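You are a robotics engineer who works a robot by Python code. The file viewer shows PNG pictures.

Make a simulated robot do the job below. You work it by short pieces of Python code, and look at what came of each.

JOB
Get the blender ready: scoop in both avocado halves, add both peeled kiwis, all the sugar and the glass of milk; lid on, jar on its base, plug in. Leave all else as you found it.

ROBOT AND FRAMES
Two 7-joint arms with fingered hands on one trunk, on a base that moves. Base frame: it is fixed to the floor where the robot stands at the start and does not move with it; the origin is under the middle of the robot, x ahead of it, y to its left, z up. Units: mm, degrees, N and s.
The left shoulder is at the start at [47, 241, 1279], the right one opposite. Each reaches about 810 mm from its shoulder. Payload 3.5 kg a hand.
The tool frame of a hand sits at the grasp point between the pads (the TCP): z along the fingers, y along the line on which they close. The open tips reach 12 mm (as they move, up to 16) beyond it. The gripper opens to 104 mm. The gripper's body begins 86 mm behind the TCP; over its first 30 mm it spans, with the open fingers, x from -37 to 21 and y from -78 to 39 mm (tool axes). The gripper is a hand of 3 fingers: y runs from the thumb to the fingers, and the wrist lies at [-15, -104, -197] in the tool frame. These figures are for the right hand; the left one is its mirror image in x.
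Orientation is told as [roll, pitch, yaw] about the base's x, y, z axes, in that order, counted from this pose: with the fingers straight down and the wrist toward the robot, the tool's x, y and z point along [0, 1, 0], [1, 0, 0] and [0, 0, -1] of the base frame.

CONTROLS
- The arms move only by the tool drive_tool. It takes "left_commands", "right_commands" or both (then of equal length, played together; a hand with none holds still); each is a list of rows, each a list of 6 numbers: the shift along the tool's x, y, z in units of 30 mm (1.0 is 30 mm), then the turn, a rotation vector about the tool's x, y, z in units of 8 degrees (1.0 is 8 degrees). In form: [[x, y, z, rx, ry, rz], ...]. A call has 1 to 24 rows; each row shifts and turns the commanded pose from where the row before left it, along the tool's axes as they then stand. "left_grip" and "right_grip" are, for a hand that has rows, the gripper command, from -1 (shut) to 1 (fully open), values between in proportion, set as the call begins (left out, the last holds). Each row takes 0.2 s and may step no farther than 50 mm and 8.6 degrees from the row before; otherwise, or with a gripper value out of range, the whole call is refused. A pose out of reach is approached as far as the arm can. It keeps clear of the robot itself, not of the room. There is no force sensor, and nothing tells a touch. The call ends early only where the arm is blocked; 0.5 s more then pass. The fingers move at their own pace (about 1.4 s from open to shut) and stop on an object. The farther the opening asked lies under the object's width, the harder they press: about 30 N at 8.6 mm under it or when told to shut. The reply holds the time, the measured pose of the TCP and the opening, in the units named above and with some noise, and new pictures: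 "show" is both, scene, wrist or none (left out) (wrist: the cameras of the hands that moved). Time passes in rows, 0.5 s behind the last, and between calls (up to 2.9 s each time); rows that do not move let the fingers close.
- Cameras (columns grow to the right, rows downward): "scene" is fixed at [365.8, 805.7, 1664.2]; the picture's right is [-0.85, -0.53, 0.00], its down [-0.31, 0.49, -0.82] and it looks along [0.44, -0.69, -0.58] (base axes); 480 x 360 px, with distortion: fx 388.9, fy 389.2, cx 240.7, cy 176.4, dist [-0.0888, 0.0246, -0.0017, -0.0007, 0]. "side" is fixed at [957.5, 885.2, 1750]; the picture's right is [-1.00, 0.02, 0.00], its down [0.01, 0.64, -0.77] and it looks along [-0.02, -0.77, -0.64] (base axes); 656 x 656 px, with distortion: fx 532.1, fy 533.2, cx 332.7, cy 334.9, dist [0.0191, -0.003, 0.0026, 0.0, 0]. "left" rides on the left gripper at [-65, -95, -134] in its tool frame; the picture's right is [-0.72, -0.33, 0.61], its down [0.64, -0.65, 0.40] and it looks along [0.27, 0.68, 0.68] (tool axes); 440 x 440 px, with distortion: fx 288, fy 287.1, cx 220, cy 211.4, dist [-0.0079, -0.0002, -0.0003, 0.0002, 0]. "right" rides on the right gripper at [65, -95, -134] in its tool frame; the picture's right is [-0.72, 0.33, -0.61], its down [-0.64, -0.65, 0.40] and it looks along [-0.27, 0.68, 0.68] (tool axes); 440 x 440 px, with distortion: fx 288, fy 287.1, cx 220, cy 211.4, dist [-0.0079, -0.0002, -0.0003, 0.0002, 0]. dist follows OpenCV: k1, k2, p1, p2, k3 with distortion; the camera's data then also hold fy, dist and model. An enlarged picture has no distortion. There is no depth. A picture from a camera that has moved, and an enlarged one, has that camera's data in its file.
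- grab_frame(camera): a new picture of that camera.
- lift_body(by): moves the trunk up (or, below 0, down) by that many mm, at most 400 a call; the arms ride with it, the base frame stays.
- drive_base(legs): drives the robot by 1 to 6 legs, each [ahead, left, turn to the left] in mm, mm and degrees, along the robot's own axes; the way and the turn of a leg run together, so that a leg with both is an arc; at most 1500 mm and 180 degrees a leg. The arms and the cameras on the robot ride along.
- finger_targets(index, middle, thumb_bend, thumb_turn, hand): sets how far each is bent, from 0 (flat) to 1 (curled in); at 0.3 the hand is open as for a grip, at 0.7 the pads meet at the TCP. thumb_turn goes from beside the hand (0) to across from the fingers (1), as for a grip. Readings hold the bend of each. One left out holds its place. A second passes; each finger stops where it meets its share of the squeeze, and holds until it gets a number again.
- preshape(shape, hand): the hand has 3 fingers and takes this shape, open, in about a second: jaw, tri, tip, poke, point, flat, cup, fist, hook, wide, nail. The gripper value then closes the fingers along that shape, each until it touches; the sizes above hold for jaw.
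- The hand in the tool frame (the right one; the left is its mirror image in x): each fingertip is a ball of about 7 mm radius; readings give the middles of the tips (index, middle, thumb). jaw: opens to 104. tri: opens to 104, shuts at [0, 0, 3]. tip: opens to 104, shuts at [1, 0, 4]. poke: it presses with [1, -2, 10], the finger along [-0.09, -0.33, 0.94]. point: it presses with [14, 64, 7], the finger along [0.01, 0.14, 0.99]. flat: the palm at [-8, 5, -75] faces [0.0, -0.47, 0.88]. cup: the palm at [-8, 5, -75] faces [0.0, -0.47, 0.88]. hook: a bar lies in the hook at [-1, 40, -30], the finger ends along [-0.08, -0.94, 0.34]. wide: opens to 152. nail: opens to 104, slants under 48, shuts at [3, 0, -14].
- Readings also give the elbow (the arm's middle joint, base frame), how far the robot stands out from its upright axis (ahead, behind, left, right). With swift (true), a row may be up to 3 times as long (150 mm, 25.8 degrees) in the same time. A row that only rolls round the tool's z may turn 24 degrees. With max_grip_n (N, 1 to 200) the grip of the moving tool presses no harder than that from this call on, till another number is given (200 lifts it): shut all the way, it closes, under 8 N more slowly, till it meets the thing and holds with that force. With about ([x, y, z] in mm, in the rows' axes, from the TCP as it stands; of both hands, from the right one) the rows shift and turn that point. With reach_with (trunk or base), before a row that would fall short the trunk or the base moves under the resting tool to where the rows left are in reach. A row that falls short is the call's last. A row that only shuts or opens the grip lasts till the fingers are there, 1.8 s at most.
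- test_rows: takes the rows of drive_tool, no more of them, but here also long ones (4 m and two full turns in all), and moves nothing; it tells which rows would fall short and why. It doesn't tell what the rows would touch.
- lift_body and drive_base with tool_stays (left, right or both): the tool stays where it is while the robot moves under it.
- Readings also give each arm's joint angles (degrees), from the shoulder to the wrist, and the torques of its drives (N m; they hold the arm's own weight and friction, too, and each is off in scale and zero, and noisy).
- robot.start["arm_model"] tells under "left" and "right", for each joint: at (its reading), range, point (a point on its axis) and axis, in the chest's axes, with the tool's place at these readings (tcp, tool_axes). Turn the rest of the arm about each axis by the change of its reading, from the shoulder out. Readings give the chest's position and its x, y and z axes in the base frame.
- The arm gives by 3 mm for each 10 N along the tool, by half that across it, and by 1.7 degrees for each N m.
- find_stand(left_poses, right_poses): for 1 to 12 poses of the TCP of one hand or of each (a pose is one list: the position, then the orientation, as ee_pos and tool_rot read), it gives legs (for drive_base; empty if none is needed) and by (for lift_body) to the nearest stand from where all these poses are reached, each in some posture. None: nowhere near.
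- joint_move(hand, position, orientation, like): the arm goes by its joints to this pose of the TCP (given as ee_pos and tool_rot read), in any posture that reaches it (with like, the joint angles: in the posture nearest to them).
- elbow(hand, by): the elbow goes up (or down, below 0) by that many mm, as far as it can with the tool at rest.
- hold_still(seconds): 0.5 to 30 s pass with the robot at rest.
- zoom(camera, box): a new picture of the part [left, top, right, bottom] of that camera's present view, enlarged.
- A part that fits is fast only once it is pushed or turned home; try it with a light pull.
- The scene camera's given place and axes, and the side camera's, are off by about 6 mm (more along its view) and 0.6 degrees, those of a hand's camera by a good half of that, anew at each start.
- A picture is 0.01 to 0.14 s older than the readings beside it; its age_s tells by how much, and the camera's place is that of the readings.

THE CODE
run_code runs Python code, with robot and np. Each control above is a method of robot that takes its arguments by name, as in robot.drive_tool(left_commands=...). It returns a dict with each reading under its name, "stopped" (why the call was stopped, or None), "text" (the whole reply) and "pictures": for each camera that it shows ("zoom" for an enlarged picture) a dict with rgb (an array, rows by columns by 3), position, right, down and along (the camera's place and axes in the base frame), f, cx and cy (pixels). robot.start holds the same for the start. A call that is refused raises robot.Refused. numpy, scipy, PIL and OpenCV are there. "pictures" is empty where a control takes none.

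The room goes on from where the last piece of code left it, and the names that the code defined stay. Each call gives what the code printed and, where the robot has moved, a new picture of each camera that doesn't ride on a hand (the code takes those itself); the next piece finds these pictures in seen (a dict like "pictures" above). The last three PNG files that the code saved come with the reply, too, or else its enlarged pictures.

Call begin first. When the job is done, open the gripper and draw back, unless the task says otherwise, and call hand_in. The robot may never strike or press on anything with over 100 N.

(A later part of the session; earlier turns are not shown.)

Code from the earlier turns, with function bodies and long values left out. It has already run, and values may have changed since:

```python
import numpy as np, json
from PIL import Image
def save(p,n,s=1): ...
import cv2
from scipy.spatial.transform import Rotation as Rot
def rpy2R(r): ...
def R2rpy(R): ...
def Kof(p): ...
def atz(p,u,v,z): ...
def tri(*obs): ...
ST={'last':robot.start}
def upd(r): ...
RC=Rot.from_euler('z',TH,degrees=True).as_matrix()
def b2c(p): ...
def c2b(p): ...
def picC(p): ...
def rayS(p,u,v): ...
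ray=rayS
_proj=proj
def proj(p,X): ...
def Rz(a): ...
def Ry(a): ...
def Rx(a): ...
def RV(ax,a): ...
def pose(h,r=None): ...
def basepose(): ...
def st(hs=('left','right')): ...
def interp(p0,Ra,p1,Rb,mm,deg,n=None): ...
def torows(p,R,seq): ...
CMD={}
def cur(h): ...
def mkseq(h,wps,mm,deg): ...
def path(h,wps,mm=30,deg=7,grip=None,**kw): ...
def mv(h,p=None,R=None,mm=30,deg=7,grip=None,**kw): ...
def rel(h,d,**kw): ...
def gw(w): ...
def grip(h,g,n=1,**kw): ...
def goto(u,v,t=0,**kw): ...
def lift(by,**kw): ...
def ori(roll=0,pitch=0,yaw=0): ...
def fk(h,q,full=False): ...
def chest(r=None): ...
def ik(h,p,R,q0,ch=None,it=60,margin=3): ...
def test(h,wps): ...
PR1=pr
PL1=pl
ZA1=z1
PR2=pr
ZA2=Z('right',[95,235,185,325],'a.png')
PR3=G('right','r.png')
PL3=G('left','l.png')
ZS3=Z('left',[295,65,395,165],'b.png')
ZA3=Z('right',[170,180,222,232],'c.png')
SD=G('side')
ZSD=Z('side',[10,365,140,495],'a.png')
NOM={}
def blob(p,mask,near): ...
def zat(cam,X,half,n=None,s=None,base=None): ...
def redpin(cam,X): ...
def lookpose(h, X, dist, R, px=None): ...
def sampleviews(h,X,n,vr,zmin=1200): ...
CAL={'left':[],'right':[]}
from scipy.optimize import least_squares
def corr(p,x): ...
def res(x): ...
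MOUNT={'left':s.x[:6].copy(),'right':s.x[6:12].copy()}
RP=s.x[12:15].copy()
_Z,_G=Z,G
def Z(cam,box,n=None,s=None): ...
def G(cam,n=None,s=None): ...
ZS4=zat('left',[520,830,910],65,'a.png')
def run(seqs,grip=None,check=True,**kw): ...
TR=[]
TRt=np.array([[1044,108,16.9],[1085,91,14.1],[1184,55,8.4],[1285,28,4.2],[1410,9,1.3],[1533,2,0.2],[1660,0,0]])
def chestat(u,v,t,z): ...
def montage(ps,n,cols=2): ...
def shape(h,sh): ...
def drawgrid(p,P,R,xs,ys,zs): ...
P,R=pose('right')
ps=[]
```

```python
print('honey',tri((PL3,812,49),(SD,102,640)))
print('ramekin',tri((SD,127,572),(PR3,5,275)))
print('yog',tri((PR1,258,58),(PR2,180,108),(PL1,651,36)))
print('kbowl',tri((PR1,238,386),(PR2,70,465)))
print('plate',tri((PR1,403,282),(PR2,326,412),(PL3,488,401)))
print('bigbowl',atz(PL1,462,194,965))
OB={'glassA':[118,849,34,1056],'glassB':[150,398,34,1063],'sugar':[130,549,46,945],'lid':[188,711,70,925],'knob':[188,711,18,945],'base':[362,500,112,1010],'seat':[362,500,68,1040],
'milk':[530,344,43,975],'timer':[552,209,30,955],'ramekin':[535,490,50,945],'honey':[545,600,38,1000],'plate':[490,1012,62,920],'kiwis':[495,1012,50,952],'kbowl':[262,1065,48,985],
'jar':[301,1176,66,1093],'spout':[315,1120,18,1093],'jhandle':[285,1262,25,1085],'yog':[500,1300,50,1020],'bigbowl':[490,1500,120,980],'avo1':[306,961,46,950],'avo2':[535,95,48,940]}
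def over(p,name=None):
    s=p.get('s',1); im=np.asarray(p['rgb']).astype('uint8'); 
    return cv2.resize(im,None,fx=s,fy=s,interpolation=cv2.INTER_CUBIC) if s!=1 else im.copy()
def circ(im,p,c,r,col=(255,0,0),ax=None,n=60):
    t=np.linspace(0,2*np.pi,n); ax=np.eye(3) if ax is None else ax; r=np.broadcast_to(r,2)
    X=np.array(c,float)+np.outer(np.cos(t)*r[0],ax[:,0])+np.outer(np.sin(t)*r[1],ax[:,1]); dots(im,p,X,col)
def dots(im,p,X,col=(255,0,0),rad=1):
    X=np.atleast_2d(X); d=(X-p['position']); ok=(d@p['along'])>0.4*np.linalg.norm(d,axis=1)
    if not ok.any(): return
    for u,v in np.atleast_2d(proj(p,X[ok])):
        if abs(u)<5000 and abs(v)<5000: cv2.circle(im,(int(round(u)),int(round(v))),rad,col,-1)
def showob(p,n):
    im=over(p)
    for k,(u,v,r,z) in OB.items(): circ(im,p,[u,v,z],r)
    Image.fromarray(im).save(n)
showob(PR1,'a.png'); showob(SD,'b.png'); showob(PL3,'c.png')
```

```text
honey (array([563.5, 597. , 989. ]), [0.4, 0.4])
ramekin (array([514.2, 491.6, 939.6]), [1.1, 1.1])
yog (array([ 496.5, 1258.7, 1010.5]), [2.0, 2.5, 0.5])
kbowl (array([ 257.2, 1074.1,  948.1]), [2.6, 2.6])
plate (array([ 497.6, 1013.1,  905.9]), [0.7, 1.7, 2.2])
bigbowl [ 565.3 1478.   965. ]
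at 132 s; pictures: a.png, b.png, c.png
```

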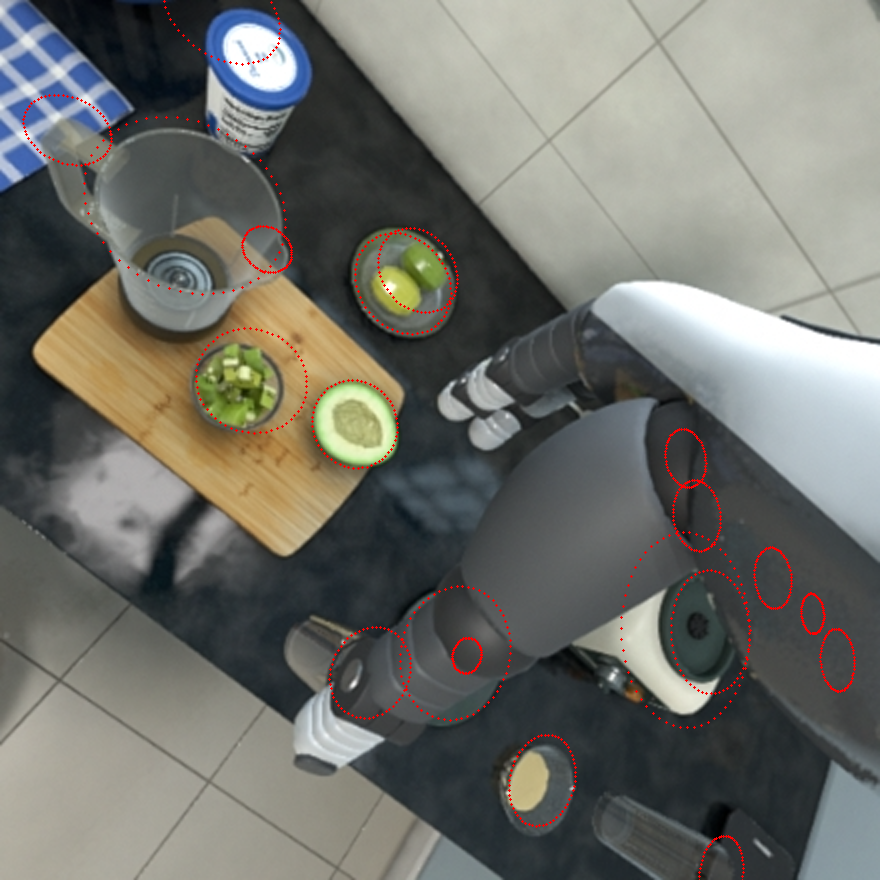

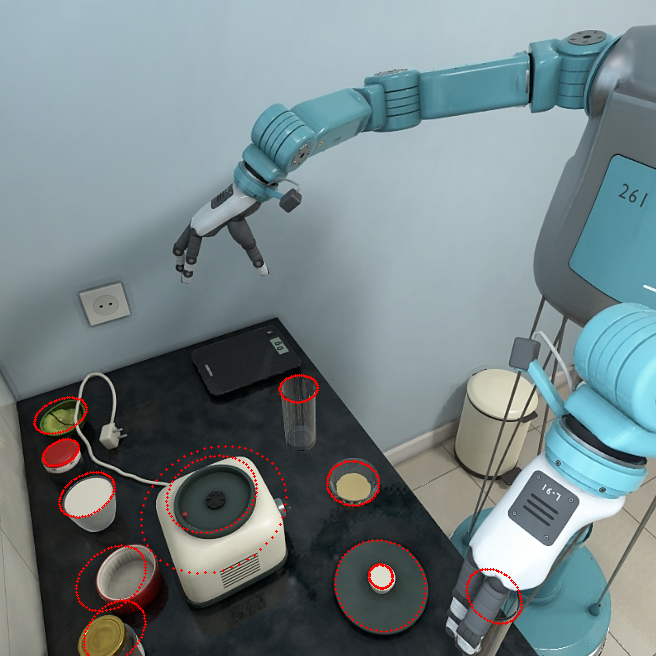

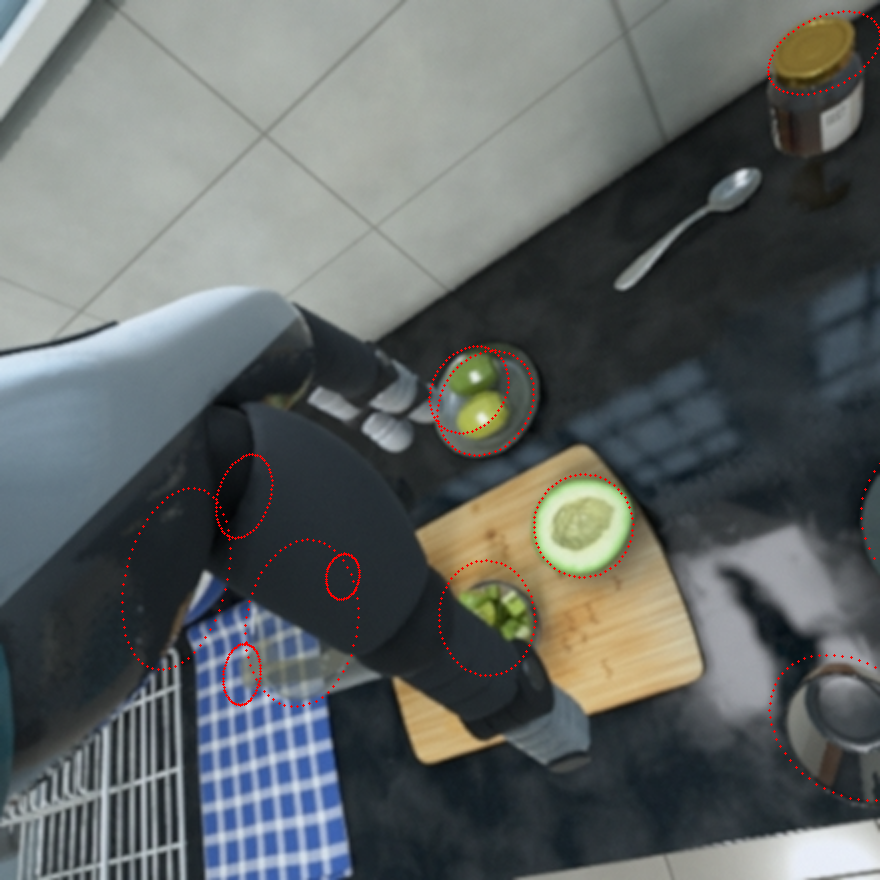

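```python
OB.update({'honey':[563,597,36,992],'ramekin':[514,492,48,942],'yog':[497,1259,48,1015],'kbowl':[257,1074,48,975],'bigbowl':[510,1470,125,990],'plate':[497,1013,62,915],'base':[362,505,112,1010],'seat':[365,505,66,1040],'jar':[299,1172,63,1093]})
def handsph(h,w):
    a=np.clip(w/104,0,1.5); L=lambda c,o:np.array(c)+(np.array(o)-np.array(c))*a
    ch=[[((10,28,-75),13),(L((8,16,-32),(8,44,-33)),10),(L((7,8,-8),(7,53,-9)),8.5),(L((6,7,4),(6,58,3.5)),7.3)],
        [((-14,35,-78),13),(L((-13,38,-33),(-13,63,-38)),10),(L((-12,20,-10),(-12,64,-10)),8.5),(L((-10,7,4),(-10.6,59,3.5)),7.3)],
        [((5,-30,-95),16),(L((3,-27,-70),(3,-35,-70)),16),(L((2,-28,-45),(2,-40,-45)),12),(L((1,-17,-15),(1,-53,-15)),10),(L((0,-7,3),(0,-59,2)),8)]]
    S=[]
    for c in ch:
        for (p,r),(q,s) in zip(c[:-1],c[1:]):
            for t in(0,.33,.66): S.append(list(np.array(p)*(1-t)+np.array(q)*t)+[r*(1-t)+s*t])
        S.append(list(c[-1][0])+[c[-1][1]])
    S+=[[-8,15,-88,22],[-8,-10,-100,26],[-10,-40,-118,30],[-15,-62,-140,38],[-15,-83,-168,40],[-15,-104,-197,50],[69,-105,-144,23],[30,-85,-140,14]]
    S=np.array(S,float)
    if h=='left': S[:,0]*=-1
    return S
def spheres(h,p,R,w,pts=None,extra=None):
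    S=handsph(h,w)
    if extra is not None: S=np.r_[S,extra]
    S=np.c_[p+S[:,:3]@R.T,S[:,3]]
    if pts is not None:
        A=[np.r_[pts[5]+(pts[3]-pts[5])*t,48] for t in np.linspace(0,1,8)]+[np.r_[pts[3]+(pts[1]-pts[3])*t,55] for t in np.linspace(0,1,7)]
        S=np.r_[S,A]
    return S
def clear(S,ign=()):
    out={}
    for k,(u,v,r,z) in OB.items():
        if k in ign: continue
        dr=np.hypot(S[:,0]-u,S[:,1]-v)-r; dz=S[:,2]-z
        d=np.where((dr>0)&(dz>0),np.hypot(dr,dz),np.maximum(dr,dz))-S[:,3]; out[k]=(d.min(),d.argmin())
    dr=-S[:,0]; dz=S[:,2]-900; d=np.where((dr>0)&(dz>0),np.hypot(dr,dz),np.maximum(dr,dz))-S[:,3]; out['counter']=(d.min(),d.argmin())
    d=np.where(S[:,2]>1280,570,617)-S[:,0]-S[:,3]; out['back']=(d.min(),d.argmin()); d=S[:,1]+10-S[:,3]; out['side']=(d.min(),d.argmin())
    return {k:v for k,v in out.items() if k not in ign}
def sim(h,seq,w=None,ch=None,q=None,ign=(),extra=None,top=4,pr=True):
    q=np.array(ST['last'][h+'_joint angles'] if q is None else q,float); w=ST['last'][h+'_gripper_width'] if w is None else w; best={}; em=0
    for i,(p,R) in enumerate(seq):
        q,e,ea,pts=ik(h,p,R,q,ch); em=max(em,e+3*ea)
        for k,(d,j) in clear(spheres(h,p,R,w,pts,extra),ign).items():
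            if k not in best or d<best[k][0]: best[k]=(round(float(d)),i,int(j))
    b=sorted(best.items(),key=lambda x:x[1][0])[:top]
    if pr: print(h,'ikerr',round(em,1),'q',q,'elb',pts[3],b)
    return em,b,q
print(len(handsph('left',50)))
def contour(p,mask,seed):
    n,lab=cv2.connectedComponents(mask.astype('uint8')); m=(lab==lab[int(seed[1]),int(seed[0])]).astype('uint8')
    c=max(cv2.findContours(m,cv2.RETR_EXTERNAL,cv2.CHAIN_APPROX_NONE)[0],key=len); return cv2.convexHull(c)[:,0,:].astype(float)
def fitrim(obs,x0,fixtilt=False,circle=False):
    # obs: list of (pic, pixel points in shown scale); x = cu,cv,cz,yaw,a,b,egg,tiltu,tiltv
    rays=[(np.array([ray(p,u,v)[1] for u,v in P]),p['position']) for p,P in obs]
    def f(x):
        M=Rot.from_rotvec(np.radians([x[7],x[8],0])).as_matrix()@Rz(x[3]); r=[]
        for W,o in rays:
            t=((x[:3]-o)@M[:,2])/(W@M[:,2]); L=(o+W*t[:,None]-x[:3])@M
            b=(x[4] if circle else x[5]*(1-x[6]*L[:,0]/x[4])); r+=list((np.hypot(L[:,0]/x[4],L[:,1]/b)-1)*x[4])
        r+=[x[7]*(50 if fixtilt else .02),x[8]*(50 if fixtilt else .02),x[6]*.1,(x[3]-x0[3])*1e-4,(x[5]-x0[5])*1e-4]
        return np.array(r)
    s=least_squares(f,np.array(x0,float),loss='soft_l1'); return s.x,np.sqrt(np.mean(s.fun**2))
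def brightgreen(p):
    a=over(p).astype(float); return (a[...,1]>150)&(a[...,1]>a[...,0]-3)
obs=[(p,contour(p,brightgreen(p),sd_)) for p,sd_ in((ZA1,(200,420)),(ZA2,(200,400)),(PL3,(580,495)))]
x,e=fitrim(obs,[306,961,947,-90,46,40,0,0,0]); print(np.round(x,2).tolist(),e); AV1=x
P3=[(172,330),(185,250),(240,195),(330,167),(420,187),(510,240),(590,325),(655,440),(692,560),(690,660),(640,720),(540,742),(420,710),(320,645),(240,560),(185,430)]
PS=[(152,305),(165,268),(205,225),(260,192),(315,177),(355,190),(378,225),(378,262),(345,305),(290,342),(235,356),(190,350),(162,330)]
x,e=fitrim([(ZA3,np.array(P3)),(ZSD,np.array(PS))],[535,95,935,-120,46,40,0,0,0]); print(np.round(x,2).tolist(),e); AV2=x
```

```text
41
[304.51, 959.38, 953.85, -88.29, 46.57, 40.85, 0.11, 0.4, 0.22] 0.9133054584081074
[530.99, 95.45, 929.26, -118.41, 48.06, 41.96, 0.09, 1.2, -0.33] 0.7112297383704542
at 132 s; pictures: none, as the robot has not moved
```

```python
def atax(p,u,v,ax,val):
    o,w=ray(p,u,v); return o+w*(val-o[ax])/w[ax]
SD2=G('side','a.png'); SC2=G('scene','b.png',s=1); st()
print(tri((SD2,572,368),(SC2,337,255)))
for vv in(640,680,720): print(atax(SD2,571,365,1,vv),atax(SD2,600,420,1,vv),atax(SC2,336,250,1,vv),atax(SC2,345,310,1,vv))
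Rg=ori(0,0,6); Pg=np.array([540,750,911.])
for (u,v,t,z) in((-300,750,-45,1200),(-300,750,-60,1230),(-300,700,-45,1200),(-310,750,-55,1180),(-290,800,-60,1260)):
    ch=chestat(u,v,t,z); q0=ik('left',Pg+[-200,0,200],Rg,[70,30,-50,80,40,-80,40],ch)[0]
    print(u,v,t,z); sim('left',interp(Pg+[-200,0,200],Rg,Pg,Rg,40,7),w=30,ch=ch,q=q0)
print(robot.find_stand(left_poses=[list(c2b(Pg))+list(R2rpy(RC@Rg))])['text'])
```

```text
t 131.6 base [-420.3  800.2    0.1] chest [-406.6  800.8 1373. ] trunk [-465.0, 289.0]
left [  99.1 1026.1 1328.5] rpy [-0.1 -0.   0.5] w 103.7 jaw q [112.4  48.1 -88.2 101.6  77.  -82.   54.5] elb [-179.7 1248.7 1452.4]
right [ 149.7  600.8 1250.2] rpy [ 40.1  -0.1 -25.1] w 97.1 jaw q [ 104.2   57.5 -102.3  109.  -123.5   46.8  -73.1] elb [-201.   321.4 1406.4]
(array([-288. ,  650.2, 1063.2]), [21.6, 21.6])
[-279.9  640.  1096. ] [-500.1  640.   816.1] [-284.8  640.  1038.5] [-341.1  640.   819.4]
[-199.2  680.  1166.9] [-395.6  680.   917.4] [-271.5  680.  1079.7] [-324.2  680.   874.9]
[-118.5  720.  1237.8] [-291.   720.  1018.6] [-258.2  720.  1120.8] [-307.2  720.   930.5]
-300 750 -45 1200
left ikerr 0.1 q [ 68.3  56.7 -55.6  58.2  42.6 -65.6  54.5] elb [ 208.9  919.3 1120.5] [('counter', (0, 7, 9)), ('back', (23, 7, 13)), ('glassA', (33, 7, 50)), ('base', (62, 7, 39))]
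-300 750 -60 1230
left ikerr 0.1 q [ 40.2  81.7 -48.2  68.1  54.  -53.8  65.6] elb [ 221.3  918.7 1184.4] [('counter', (0, 7, 9)), ('back', (23, 7, 13)), ('base', (62, 7, 39)), ('glassA', (87, 7, 50))]
-300 700 -45 1200
left ikerr 0.1 q [ 54.8  59.4 -34.9  62.2  38.3 -67.5  47.1] elb [ 195.7  899.9 1100.5] [('counter', (0, 7, 9)), ('glassA', (7, 7, 50)), ('back', (23, 7, 13)), ('base', (62, 7, 39))]
-310 750 -55 1180
left ikerr 0.1 q [ 48.8  74.2 -36.8  67.9  47.5 -66.3  55.2] elb [ 211.3  922.7 1116.5] [('counter', (0, 7, 9)), ('back', (23, 7, 13)), ('glassA', (26, 7, 51)), ('base', (62, 7, 39))]
-290 800 -60 1260
left ikerr 0.1 q [ 38.1  68.4 -37.   62.9  41.3 -60.1  64.6] elb [ 227.1  933.6 1164. ] [('counter', (0, 7, 9)), ('back', (23, 7, 13)), ('base', (62, 7, 39)), ('glassA', (84, 7, 50))]
legs: [[225.0, -75.0, 0.0], [0.0, 0.0, -30.0]]
by: -200.0
at 132 s; pictures: scene, side, a.png, b.png
```

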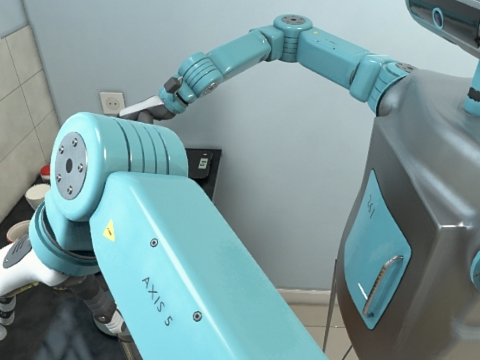

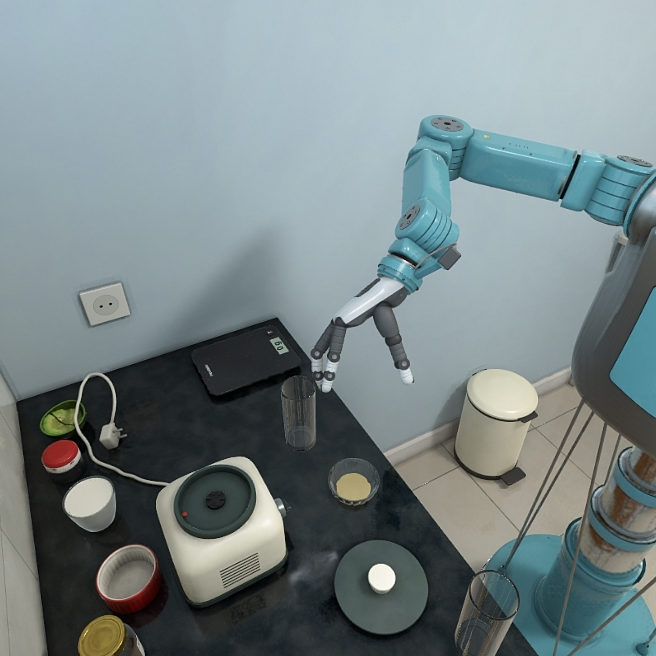

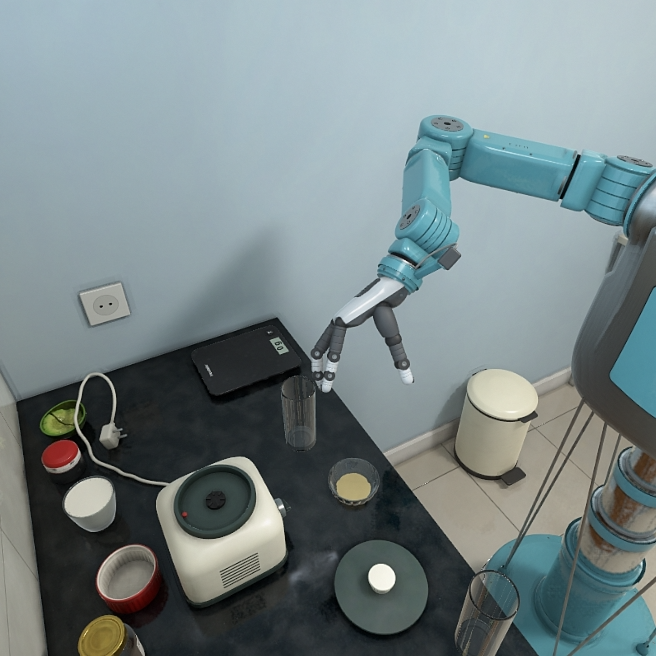

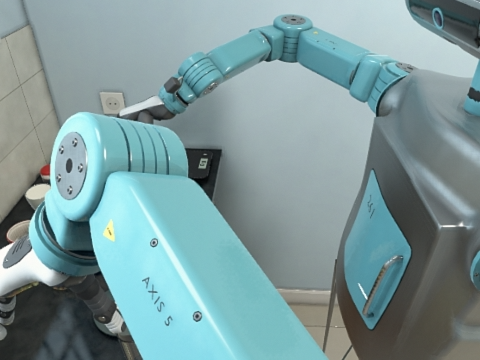

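```python
mv('right',[20,600,1300],ori(0,0,0))
r=upd(robot.drive_base(legs=[[0,0,-60]])); CMD.clear()
goto(-295,800,-60); st()
def smv(h,wps,mm=30,deg=7,minc=15,ign=(),w=None,extra=None,g=None,pr=True,**kw):
    seq=mkseq(h,wps,mm,deg); em,b,q=sim(h,seq,w=w,ign=ign,extra=extra,pr=pr)
    if b[0][1][0]<minc: print(b); raise RuntimeError('too close')
    return run({h:seq},{h:g},**kw)
smv('left',[([330,760,1250],ori(0,0,-20))])
lift(1262-chest()[0][2],tool_stays='both'); st()
smv('left',[([430,790,1080],ori(0,0,6))],g=gw(30)); st(['left'])
PS1=G('left','l.png'); ZS5=zat('left',[540,745,905],110,'a.png')
```

```text
t 138.7 base [-294.   799.7  -60.5] chest [-288.4  788.5 1369.9] trunk [-465.0, 289.0]
left [ 156.7  461.1 1329. ] rpy [  0.   0. -60.] w 103.7 jaw q [112.7  48.  -88.1 101.4  77.3 -82.3  54.3] elb [ 209.9  812.6 1449.9]
right [-252.6  319.5 1300.1] rpy [  0.   -0.1 -60.6] w 103.6 jaw q [ 126.3   53.  -103.4  123.3 -100.1   78.2 -108.2] elb [-597.1  388.7 1479.3]
left ikerr 0.0 q [112.9 101.8 -91.5 123.3  64.8 -89.4  57.7] elb [ 175.8 1067.6 1356.9] [('back', (166, 11, 13)), ('jar', (227, 11, 49)), ('glassA', (228, 11, 32)), ('seat', (234, 8, 9))]
  dev left [ 3.  -0.4 -1.2] 0.1
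t 143.8 base [-293.9  799.8  -60.5] chest [-279.   773.5 1267. ] trunk [-360.0, 394.0]
left [ 333.   759.4 1249.1] rpy [ -0.1   0.  -20.1] w 103.7 jaw q [ 122.1   94.9  -77.1  116.2   72.9 -106.8   50.7] elb [ 199.9 1028.6 1274.2]
right [-251.   320.1 1301.6] rpy [  0.   -0.1 -60.6] w 103.6 jaw q [ 138.5   49.8  -95.3  113.6  -86.3   88.3 -116.2] elb [-582.4  391.1 1417. ]
left ikerr 0.0 q [107.   98.8 -98.3 106.4  53.7 -83.8  74.6] elb [ 193.7 1040.7 1257.6] [('back', (116, 6, 13)), ('jar', (139, 4, 49)), ('spout', (153, 6, 49)), ('glassA', (168, 6, 52))]
t 145.6 base [-293.8  799.7  -60.5] chest [-277.8  773.3 1263.8] trunk [-360.0, 394.0]
left [ 429.   790.6 1079.4] rpy [-0.1  0.4  6.1] w 31.0 jaw q [103.3  99.1 -94.3 106.7  54.7 -83.8  74.6] elb [ 192.8 1041.2 1259.5]
at 146 s; pictures: scene, side, l.png, a.png
```

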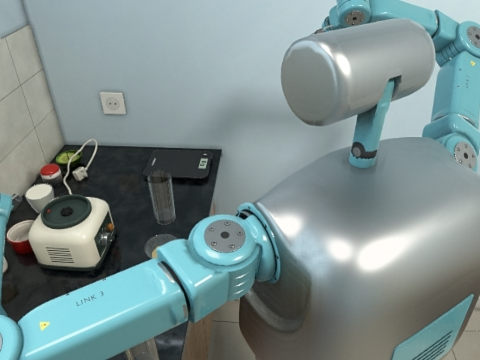

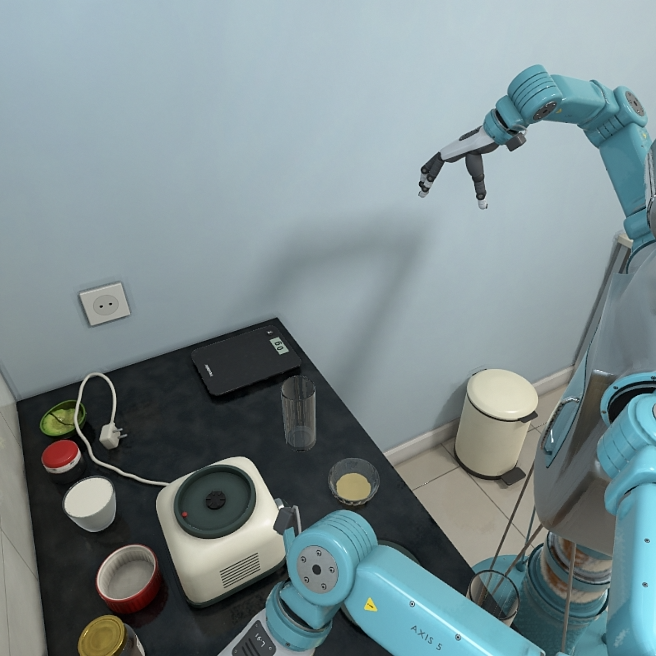

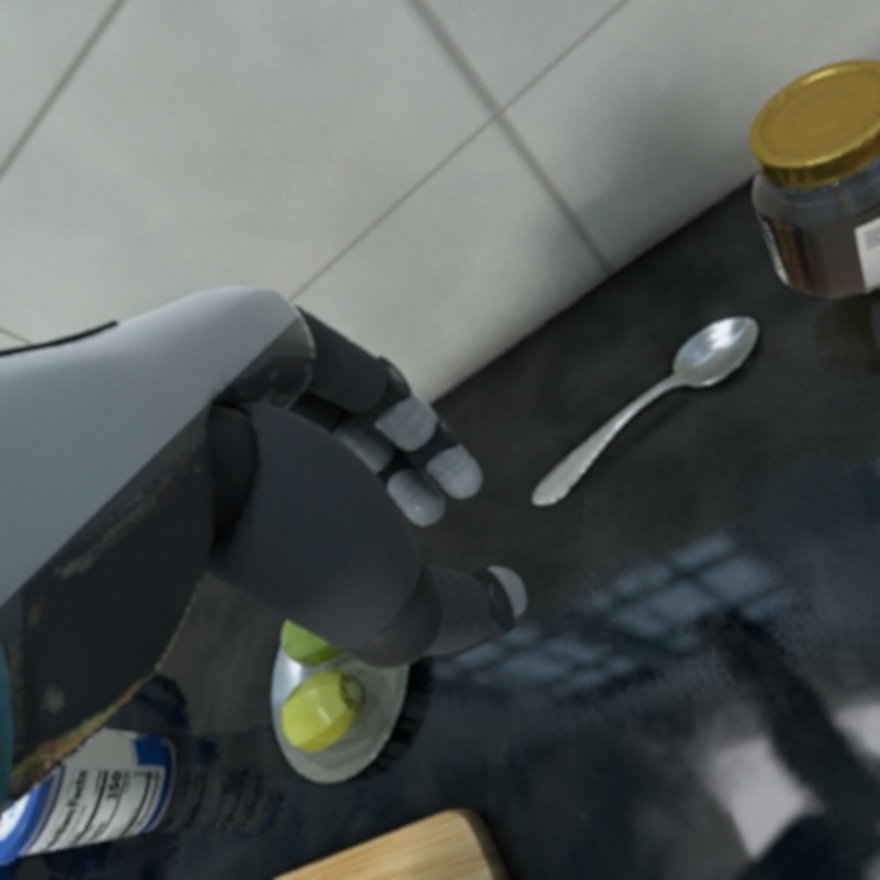

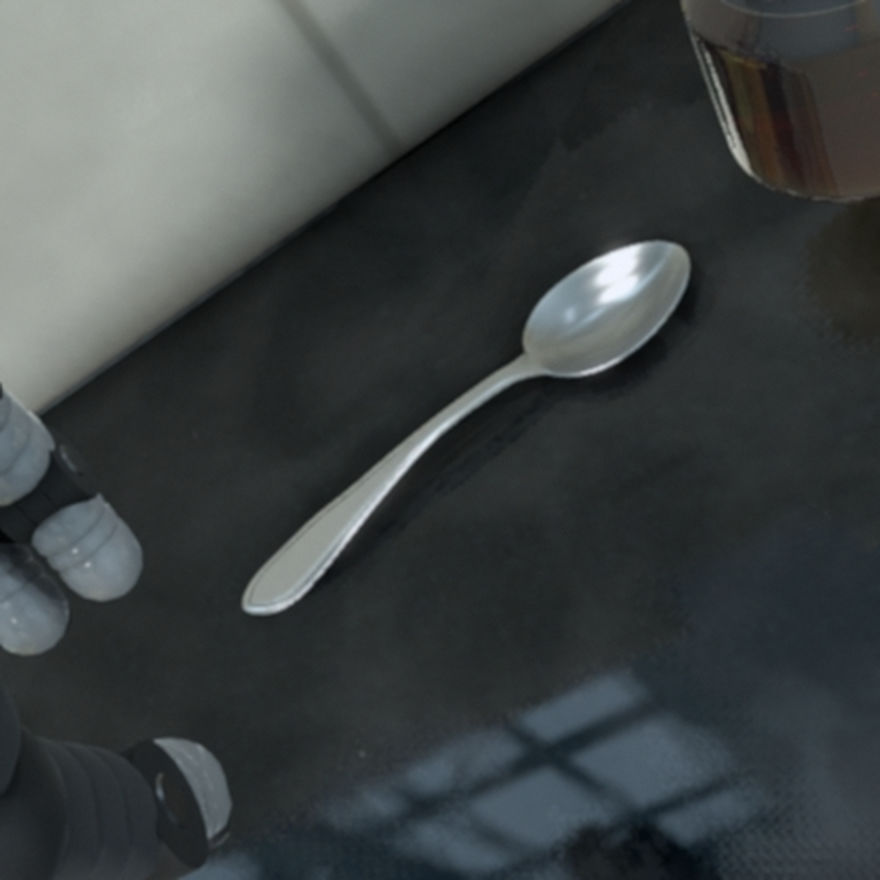

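```python
smv('left',[([530,800,1040],ori(0,25,6))]); st(['left'])
ZS6=zat('left',[540,745,905],120,'a.png')
def spoonmask(p,seed,th=105):
    a=over(p).astype(float).mean(2); a=cv2.GaussianBlur(a,(0,0),1); m=(a>th).astype('uint8'); m=cv2.morphologyEx(m,cv2.MORPH_CLOSE,np.ones((3,3)))
    n,lab=cv2.connectedComponents(m); m=(lab==lab[int(seed[1]),int(seed[0])]).astype('uint8')
    return max(cv2.findContours(m,cv2.RETR_EXTERNAL,cv2.CHAIN_APPROX_NONE)[0],key=len)[:,0,:].astype(float)
print(tri((ZS3,120,693),(ZS4,445,414),(ZS5,247,607)),tri((ZS3,533,340),(ZS4,615,97),(ZS5,532,364)))
```

```text
left ikerr 0.3 q [ 97.2  65.3 -96.5  23.5  89.4 -78.2  24.9] elb [ 243.7  874.2 1265. ] [('back', (11, 3, 10)), ('counter', (120, 3, 19)), ('jar', (147, 0, 49)), ('glassA', (153, 3, 52))]
[('back', (11, 3, 10)), ('counter', (120, 3, 19)), ('jar', (147, 0, 49)), ('glassA', (153, 3, 52))]
Traceback (most recent call last):
  File "code29", line 2, in <module>
    smv('left',[([530,800,1040],ori(0,25,6))]); st(['left'])
    ~~~^^^^^^^^^^^^^^^^^^^^^^^^^^^^^^^^^^^^^^^
  File "code28", line 7, in smv
    if b[0][1][0]<minc: print(b); raise RuntimeError('too close')
                                  ^^^^^^^^^^^^^^^^^^^^^^^^^^^^^^^
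RuntimeError: too close
at 146 s; pictures: none, as the robot has not moved
```

```python
smv('left',[([505,800,1040],ori(0,25,6))]); st(['left'])
ZS6=zat('left',[540,745,905],120,'a.png')
def spoonmask(p,seed,th=105):
    a=over(p).astype(float).mean(2); a=cv2.GaussianBlur(a,(0,0),1); m=(a>th).astype('uint8'); m=cv2.morphologyEx(m,cv2.MORPH_CLOSE,np.ones((3,3)))
    n,lab=cv2.connectedComponents(m); m=(lab==lab[int(seed[1]),int(seed[0])]).astype('uint8')
    return max(cv2.findContours(m,cv2.RETR_EXTERNAL,cv2.CHAIN_APPROX_NONE)[0],key=len)[:,0,:].astype(float)
print(tri((ZS3,120,693),(ZS4,445,414),(ZS5,247,607)),tri((ZS3,533,340),(ZS4,615,97),(ZS5,532,364)))
```

```text
left ikerr 0.1 q [ 99.9  76.3 -97.4  47.   85.4 -79.3  37.6] elb [ 238.4  931.9 1267.1] [('back', (36, 3, 10)), ('counter', (120, 3, 19)), ('jar', (145, 0, 49)), ('glassA', (155, 3, 52))]
  dev left [-3.1  1.4 -0.6] 0.4
t 147.0 base [-293.9  799.8  -60.5] chest [-279.3  774.6 1271.5] trunk [-360.0, 394.0]
left [ 501.9  801.4 1039.4] rpy [-0.2 25.3  6.1] w 31.6 jaw q [ 95.6  76.3 -93.3  46.7  84.9 -78.9  37.6] elb [ 237.2  933.2 1267.9]
(array([531.9, 827.1, 899.2]), [0.5, 1.1, 1.2]) (array([542.2, 711.5, 910. ]), [1.1, 1.1, 1.7])
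at 147 s; pictures: scene, side, a.png
```

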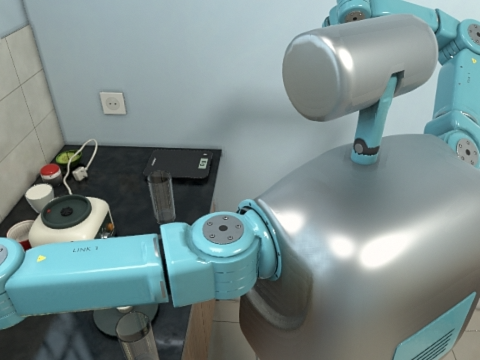

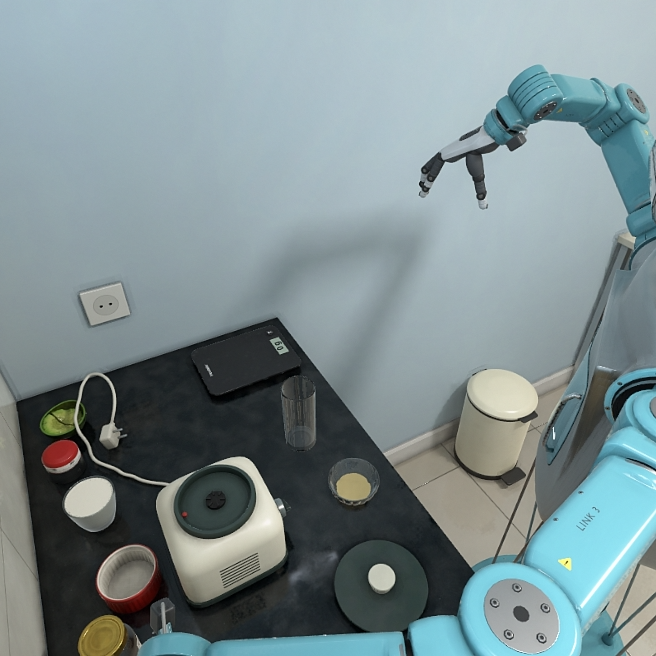

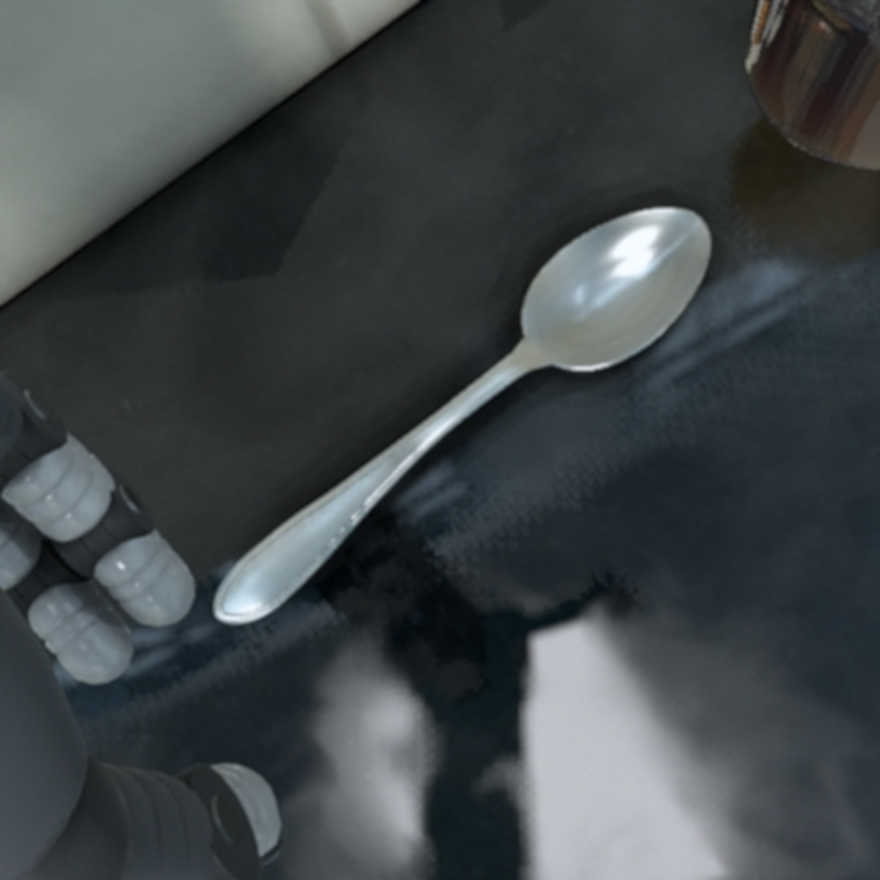

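```python
tail=tri((ZS3,118,694),(ZS4,445,415),(ZS5,246,608),(ZS6,219,617)); neck=tri((ZS3,533,340),(ZS4,615,97),(ZS5,532,364),(ZS6,533,353)); tip=tri((ZS3,744,183),(ZS5,686,250),(ZS6,703,217))
print(tail,neck,tip)
cons=[(ZS3,spoonmask(ZS3,(180,630),115)),(ZS5,spoonmask(ZS5,(290,570),105)),(ZS6,spoonmask(ZS6,(280,570),118))]
from scipy.spatial import cKDTree
trees=[cKDTree(c) for p,c in cons]
sd_=tip[0]-tail[0]; sd_[2]=0; Ls=np.linalg.norm(sd_); sd_/=Ls; sw=np.cross([0,0,1],sd_)
print(Ls,np.degrees(np.arctan2(sd_[1],sd_[0])))
PROF=[]
for s_ in list(range(8,115,10))+[124,132,140,148,156,162]:
    best=None
    for z in np.arange(898,920,.5):
        for w in np.arange(1.5,20,.5):
            X=np.array([tail[0]+sd_*s_+sw*k*w for k in(1,-1)]); X[:,2]=z
            e=sum((t.query(proj(p,X))[0]**2).sum() for (p,c),t in zip(cons,trees))
            if best is None or e<best[0]: best=(e,z,w)
    PROF.append((s_,best[1],2*best[2])); print(s_,best[1],2*best[2],round(best[0]))
```

```text
(array([532.8, 828. , 897.9]), [0.2, 1.0, 1.4, 0.6]) (array([544.8, 711.5, 906.8]), [0.5, 1.5, 2.0, 0.6]) (array([552.1, 657.9, 899.3]), [1.0, 0.9, 0.2])
171.17722355257965 -83.5509709642413
8 898.0 16.0 38
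18 898.0 18.0 62
28 899.5 17.0 61
38 902.5 16.0 58
48 904.0 13.0 63
58 906.0 11.0 54
68 908.0 9.0 42
78 909.5 7.0 42
88 910.0 6.0 30
98 909.5 6.0 25
108 908.0 6.0 19
124 902.5 24.0 33
132 903.0 32.0 34
140 903.0 34.0 28
148 902.5 33.0 30
156 903.0 28.0 30
162 903.0 22.0 30
at 147 s; pictures: none, as the robot has not moved
```

```python
SP_tail=tail[0].copy(); SP_dir=sd_.copy()
Rsp=ori(-5,0,6.45); Psp=tail[0]+sd_*70; Psp[2]=910.5
def settle(h,P,R,n=2,tol=0.8):
    for i in range(n):
        p,Rm=pose(h); e=np.array(P)-p
        if np.linalg.norm(e)<tol: break
        c,Rc=cur(h); run({h:[(c+e,Rc)]},check=False); CMD[h]=(np.array(P,float),R)
    print('at',pose(h)[0],'err',pose(h)[0]-P)
smv('left',[(Psp+[-10,0,70],Rsp),(Psp+[0,0,25],Rsp)],minc=10,g=gw(26))
print(pose('left')[0]-cur('left')[0]); 
smv('left',[(Psp+[0,0,4],Rsp)],mm=8,minc=-5); st(['left']); print(pose('left')[0]-cur('left')[0],ST['last']['left_fingertips'])
p=zat('left',Psp,90); im=over(p); dots(im,p,[tail[0]+sd_*s_+[0,0,z-tail[0][2]] for s_,z,w in PROF],rad=2)
P,R=pose('left'); dots(im,p,[P+R@t for t in ST['last']['left_fingertips']],(0,255,0),3); Image.fromarray(im).save('a.png')
```

```text
left ikerr 0.1 q [  81.4   77.  -103.    63.9   61.   -44.2   76.6] elb [ 234.1  940.8 1242. ] [('counter', (23, 5, 19)), ('back', (23, 5, 13)), ('base', (95, 5, 39)), ('honey', (113, 5, 1))]
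[-1.1  1.  -0.8]
left ikerr 0.1 q [  76.9   75.4 -101.4   61.6   60.7  -41.5   77.9] elb [ 234.6  933.4 1232.3] [('counter', (2, 2, 19)), ('back', (24, 0, 13)), ('base', (82, 2, 39)), ('honey', (112, 0, 1))]
t 149.7 base [-293.8  799.7  -60.5] chest [-279.2  773.5 1270.7] trunk [-365.0, 389.0]
left [539.3 760.1 913.7] rpy [-4.8  0.2  6.5] w 24.6 jaw q [  76.4   75.3 -100.9   61.6   60.7  -41.9   77.8] elb [ 235.5  931.5 1231.6]
[-1.4  1.6 -0.8] [[-6.7, 20.3, 4.0], [11.3, 20.1, 3.1], [-0.3, -21.0, 2.8]]
at 150 s; pictures: scene, side, a.png
```

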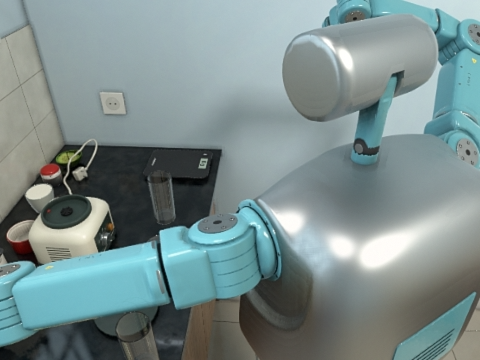

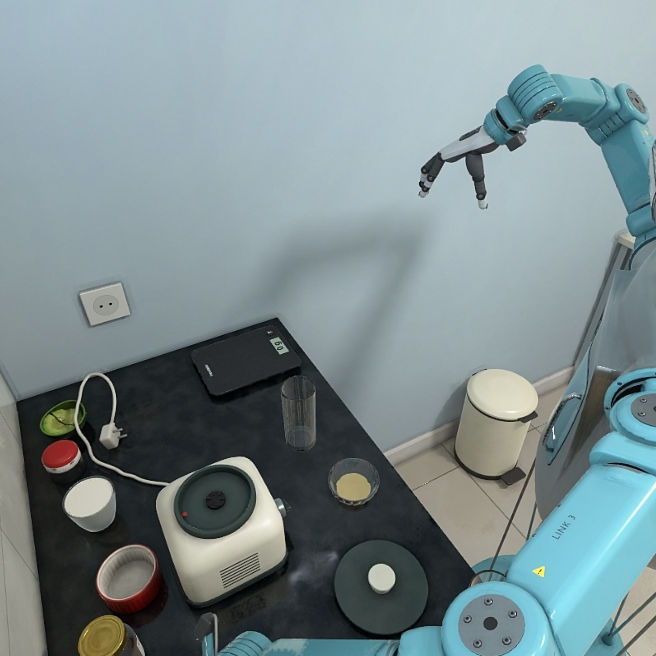

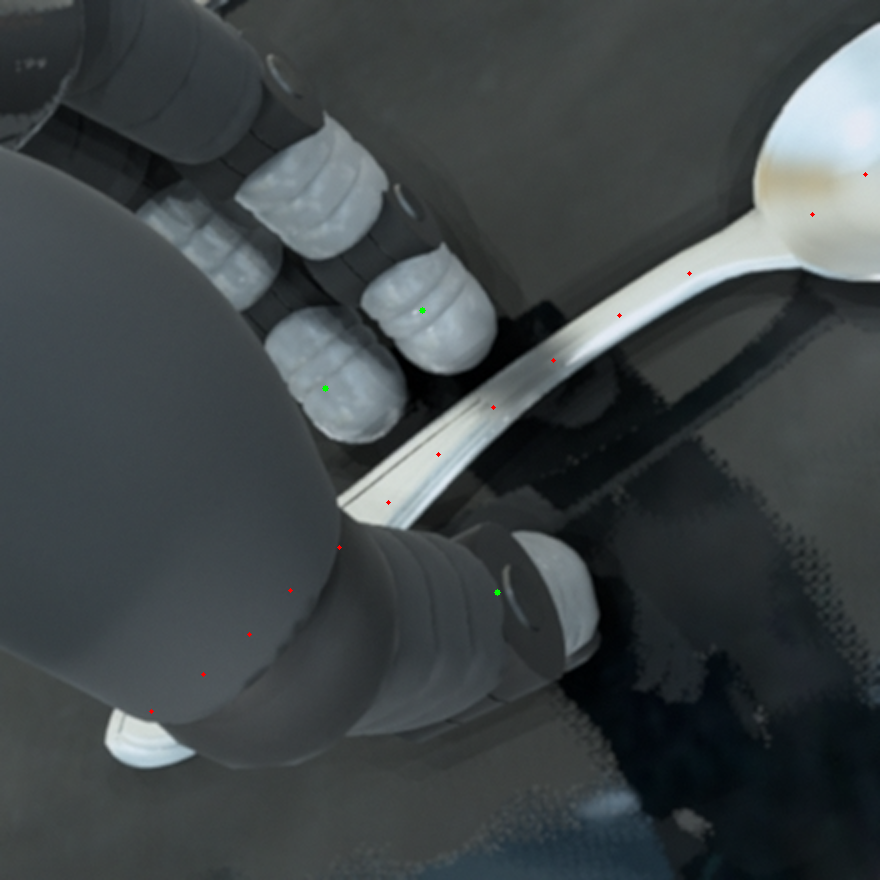

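```python
def orth(M): u,_,vt=np.linalg.svd(M); return u@vt
# nominal camera axes in tool frame: mean over the calibration views
for h in('left','right'):
    Ms=[c[4].T@np.array([c[0]['right'],c[0]['down'],c[0]['along']]).T for c in CAL[h]]
    Mm=orth(np.mean(Ms,0)); print(h,np.round(Mm.T,4).tolist(),[round(float(np.degrees(Rot.from_matrix(orth(m).T@Mm).magnitude())),2) for m in Ms], np.mean([c[4].T@(c[0]['position']-c[3]) for c in CAL[h]],0))
    NOM[h]=(NOM[h][0],Mm)
def withpose(p,h,P,R):
    q=dict(p); q['position']=P+R@NOM[h][0]; q['right'],q['down'],q['along']=(R@NOM[h][1]).T; return q
def mk(c,h,mode):
    if mode=='cam': return c[0]
    if mode=='ee': return withpose(c[0],h,c[3],c[4])
    if mode=='cmd': return withpose(c[0],h,c[5],c[6])
    if mode=='fk':
        cc,Rc=chest(c[7]); P,T=fk(h,c[7][h+'_joint angles']); return withpose(c[0],h,cc+Rc@P,orth(Rc@T))
    a,b=mk(c,h,'cam'),mk(c,h,mode[4:]); q=dict(a)
    for k in('position','right','down','along'): q[k]=(a[k]+b[k])/2
    return q
for mode in('cam','ee','cmd','fk','avg_ee'):
    def res(x):
        X=x[12:15]; r=[]
        for k,h in enumerate(('left','right')):
            for c in CAL[h]:
                o,w=ray(corr(mk(c,h,mode),x[6*k:6*k+6]),c[1],c[2]); d=X-o; r+=list((d-w*(d@w))/0.9)
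            r+=list(x[6*k:6*k+3]/2.5)+list(x[6*k+3:6*k+6]/0.25)
        return np.array(r)
    s_=least_squares(res,np.r_[np.zeros(12),RP]); print(mode,np.round(s_.x,2).tolist(),round(np.sqrt(np.mean(s_.fun**2)),2))
P,R=pose('left'); q=_G('left'); print(R.T@(q['position']-P))
```

```text
left [[-0.7191, -0.3259, 0.6138], [0.6409, -0.6525, 0.4044], [0.2687, 0.6841, 0.6781]] [0.19, 0.11, 0.07, 0.13, 0.1, 0.06, 0.08, 0.11, 0.14] [ -65.7  -95.  -134.5]
right [[-0.7196, 0.3265, -0.6128], [-0.6406, -0.6526, 0.4046], [-0.2679, 0.6837, 0.6788]] [0.08, 0.08, 0.16, 0.03, 0.13, 0.14, 0.24, 0.17] [  64.8  -95.8 -133.9]
cam [-1.48, 1.81, -2.97, 0.04, -0.01, 0.1, 1.78, 0.9, 0.29, -0.06, 0.41, -0.19, 407.98, 508.28, 1029.57] 0.62
ee [-1.79, 1.57, -3.29, 0.04, -0.06, 0.01, 2.4, -0.0, 0.75, -0.05, 0.29, -0.3, 408.92, 509.11, 1029.8] 0.61
cmd [-1.73, 0.8, -4.05, -0.1, -0.1, 0.01, 0.22, 0.98, -1.26, -0.01, 0.5, -0.16, 408.4, 510.1, 1030.45] 0.76
fk [-0.62, 1.73, -2.98, 0.04, -0.12, -0.15, 2.45, 1.76, -1.43, 0.03, 0.3, -0.14, 408.66, 509.05, 1030.43] 0.6
avg_ee [-1.63, 1.69, -3.13, 0.04, -0.03, 0.05, 2.09, 0.45, 0.53, -0.06, 0.35, -0.24, 408.46, 508.69, 1029.68] 0.51
[ -67.7  -95.  -133.5]
at 150 s; pictures: none, as the robot has not moved
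```

```python
def toolpic(p,h,x=None):
    return corr(withpose(p,h,np.zeros(3),np.eye(3)),MOUNT[h] if x is None else x)
def fuse(p,h):
    P,R=pose(h); b=withpose(p,h,P,R); q=dict(p)
    for k in('position','right','down','along'): q[k]=(p[k]+b[k])/2
    M=orth(np.array([q['right'],q['down'],q['along']]).T); q['right'],q['down'],q['along']=M.T
    R2=M@NOM[h][1].T; q['R']=R2; q['P']=q['position']-R2@NOM[h][0]; q['h']=h
    return corr(q,MOUNT[h])
def Z(cam,box,n=None,s=None):
    p=_Z(cam,box,n,s); return fuse(p,cam) if cam in MOUNT else p
def G(cam,n=None,s=None):
    p=_G(cam,n,s); return fuse(p,cam) if cam in MOUNT else p
def bp(h):
    p=G(h); return p['P'],p['R']
def tipshow(h,n,half=70):
    P,R=bp(h); tips=np.array(ST['last'][h+'_fingertips']); p=zat(h,P+R@tips.mean(0),half); t=toolpic(p,h); im=over(p)
    for c in tips:
        d=c-t['position']; d/=np.linalg.norm(d); a=np.cross(d,[0,0,1]); a/=np.linalg.norm(a); circ(im,t,c,7,(255,0,0),np.array([a,np.cross(d,a),d]).T,40)
    Image.fromarray(im).save(n); return p,tips
TL=tipshow('left','a.png',55)
```

```text
at 150 s; pictures: a.png
```

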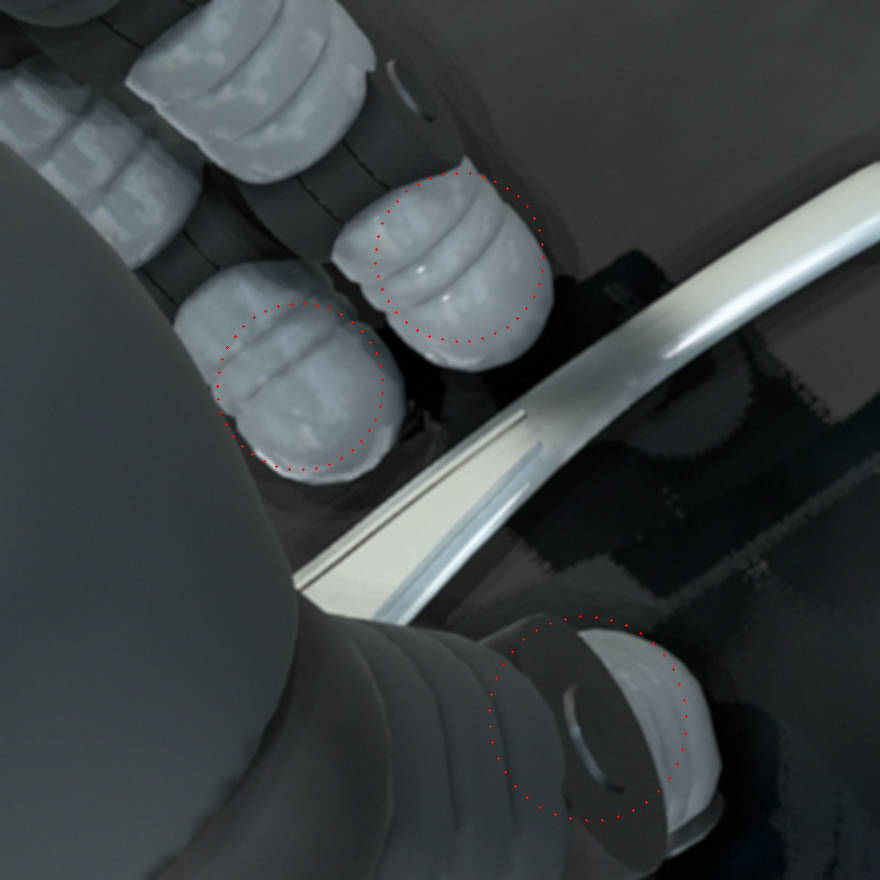

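```python
grip('right',gw(26)); TRr=tipshow('right','a.png',55)
```

```text
at 152 s; pictures: scene, side, a.png
```

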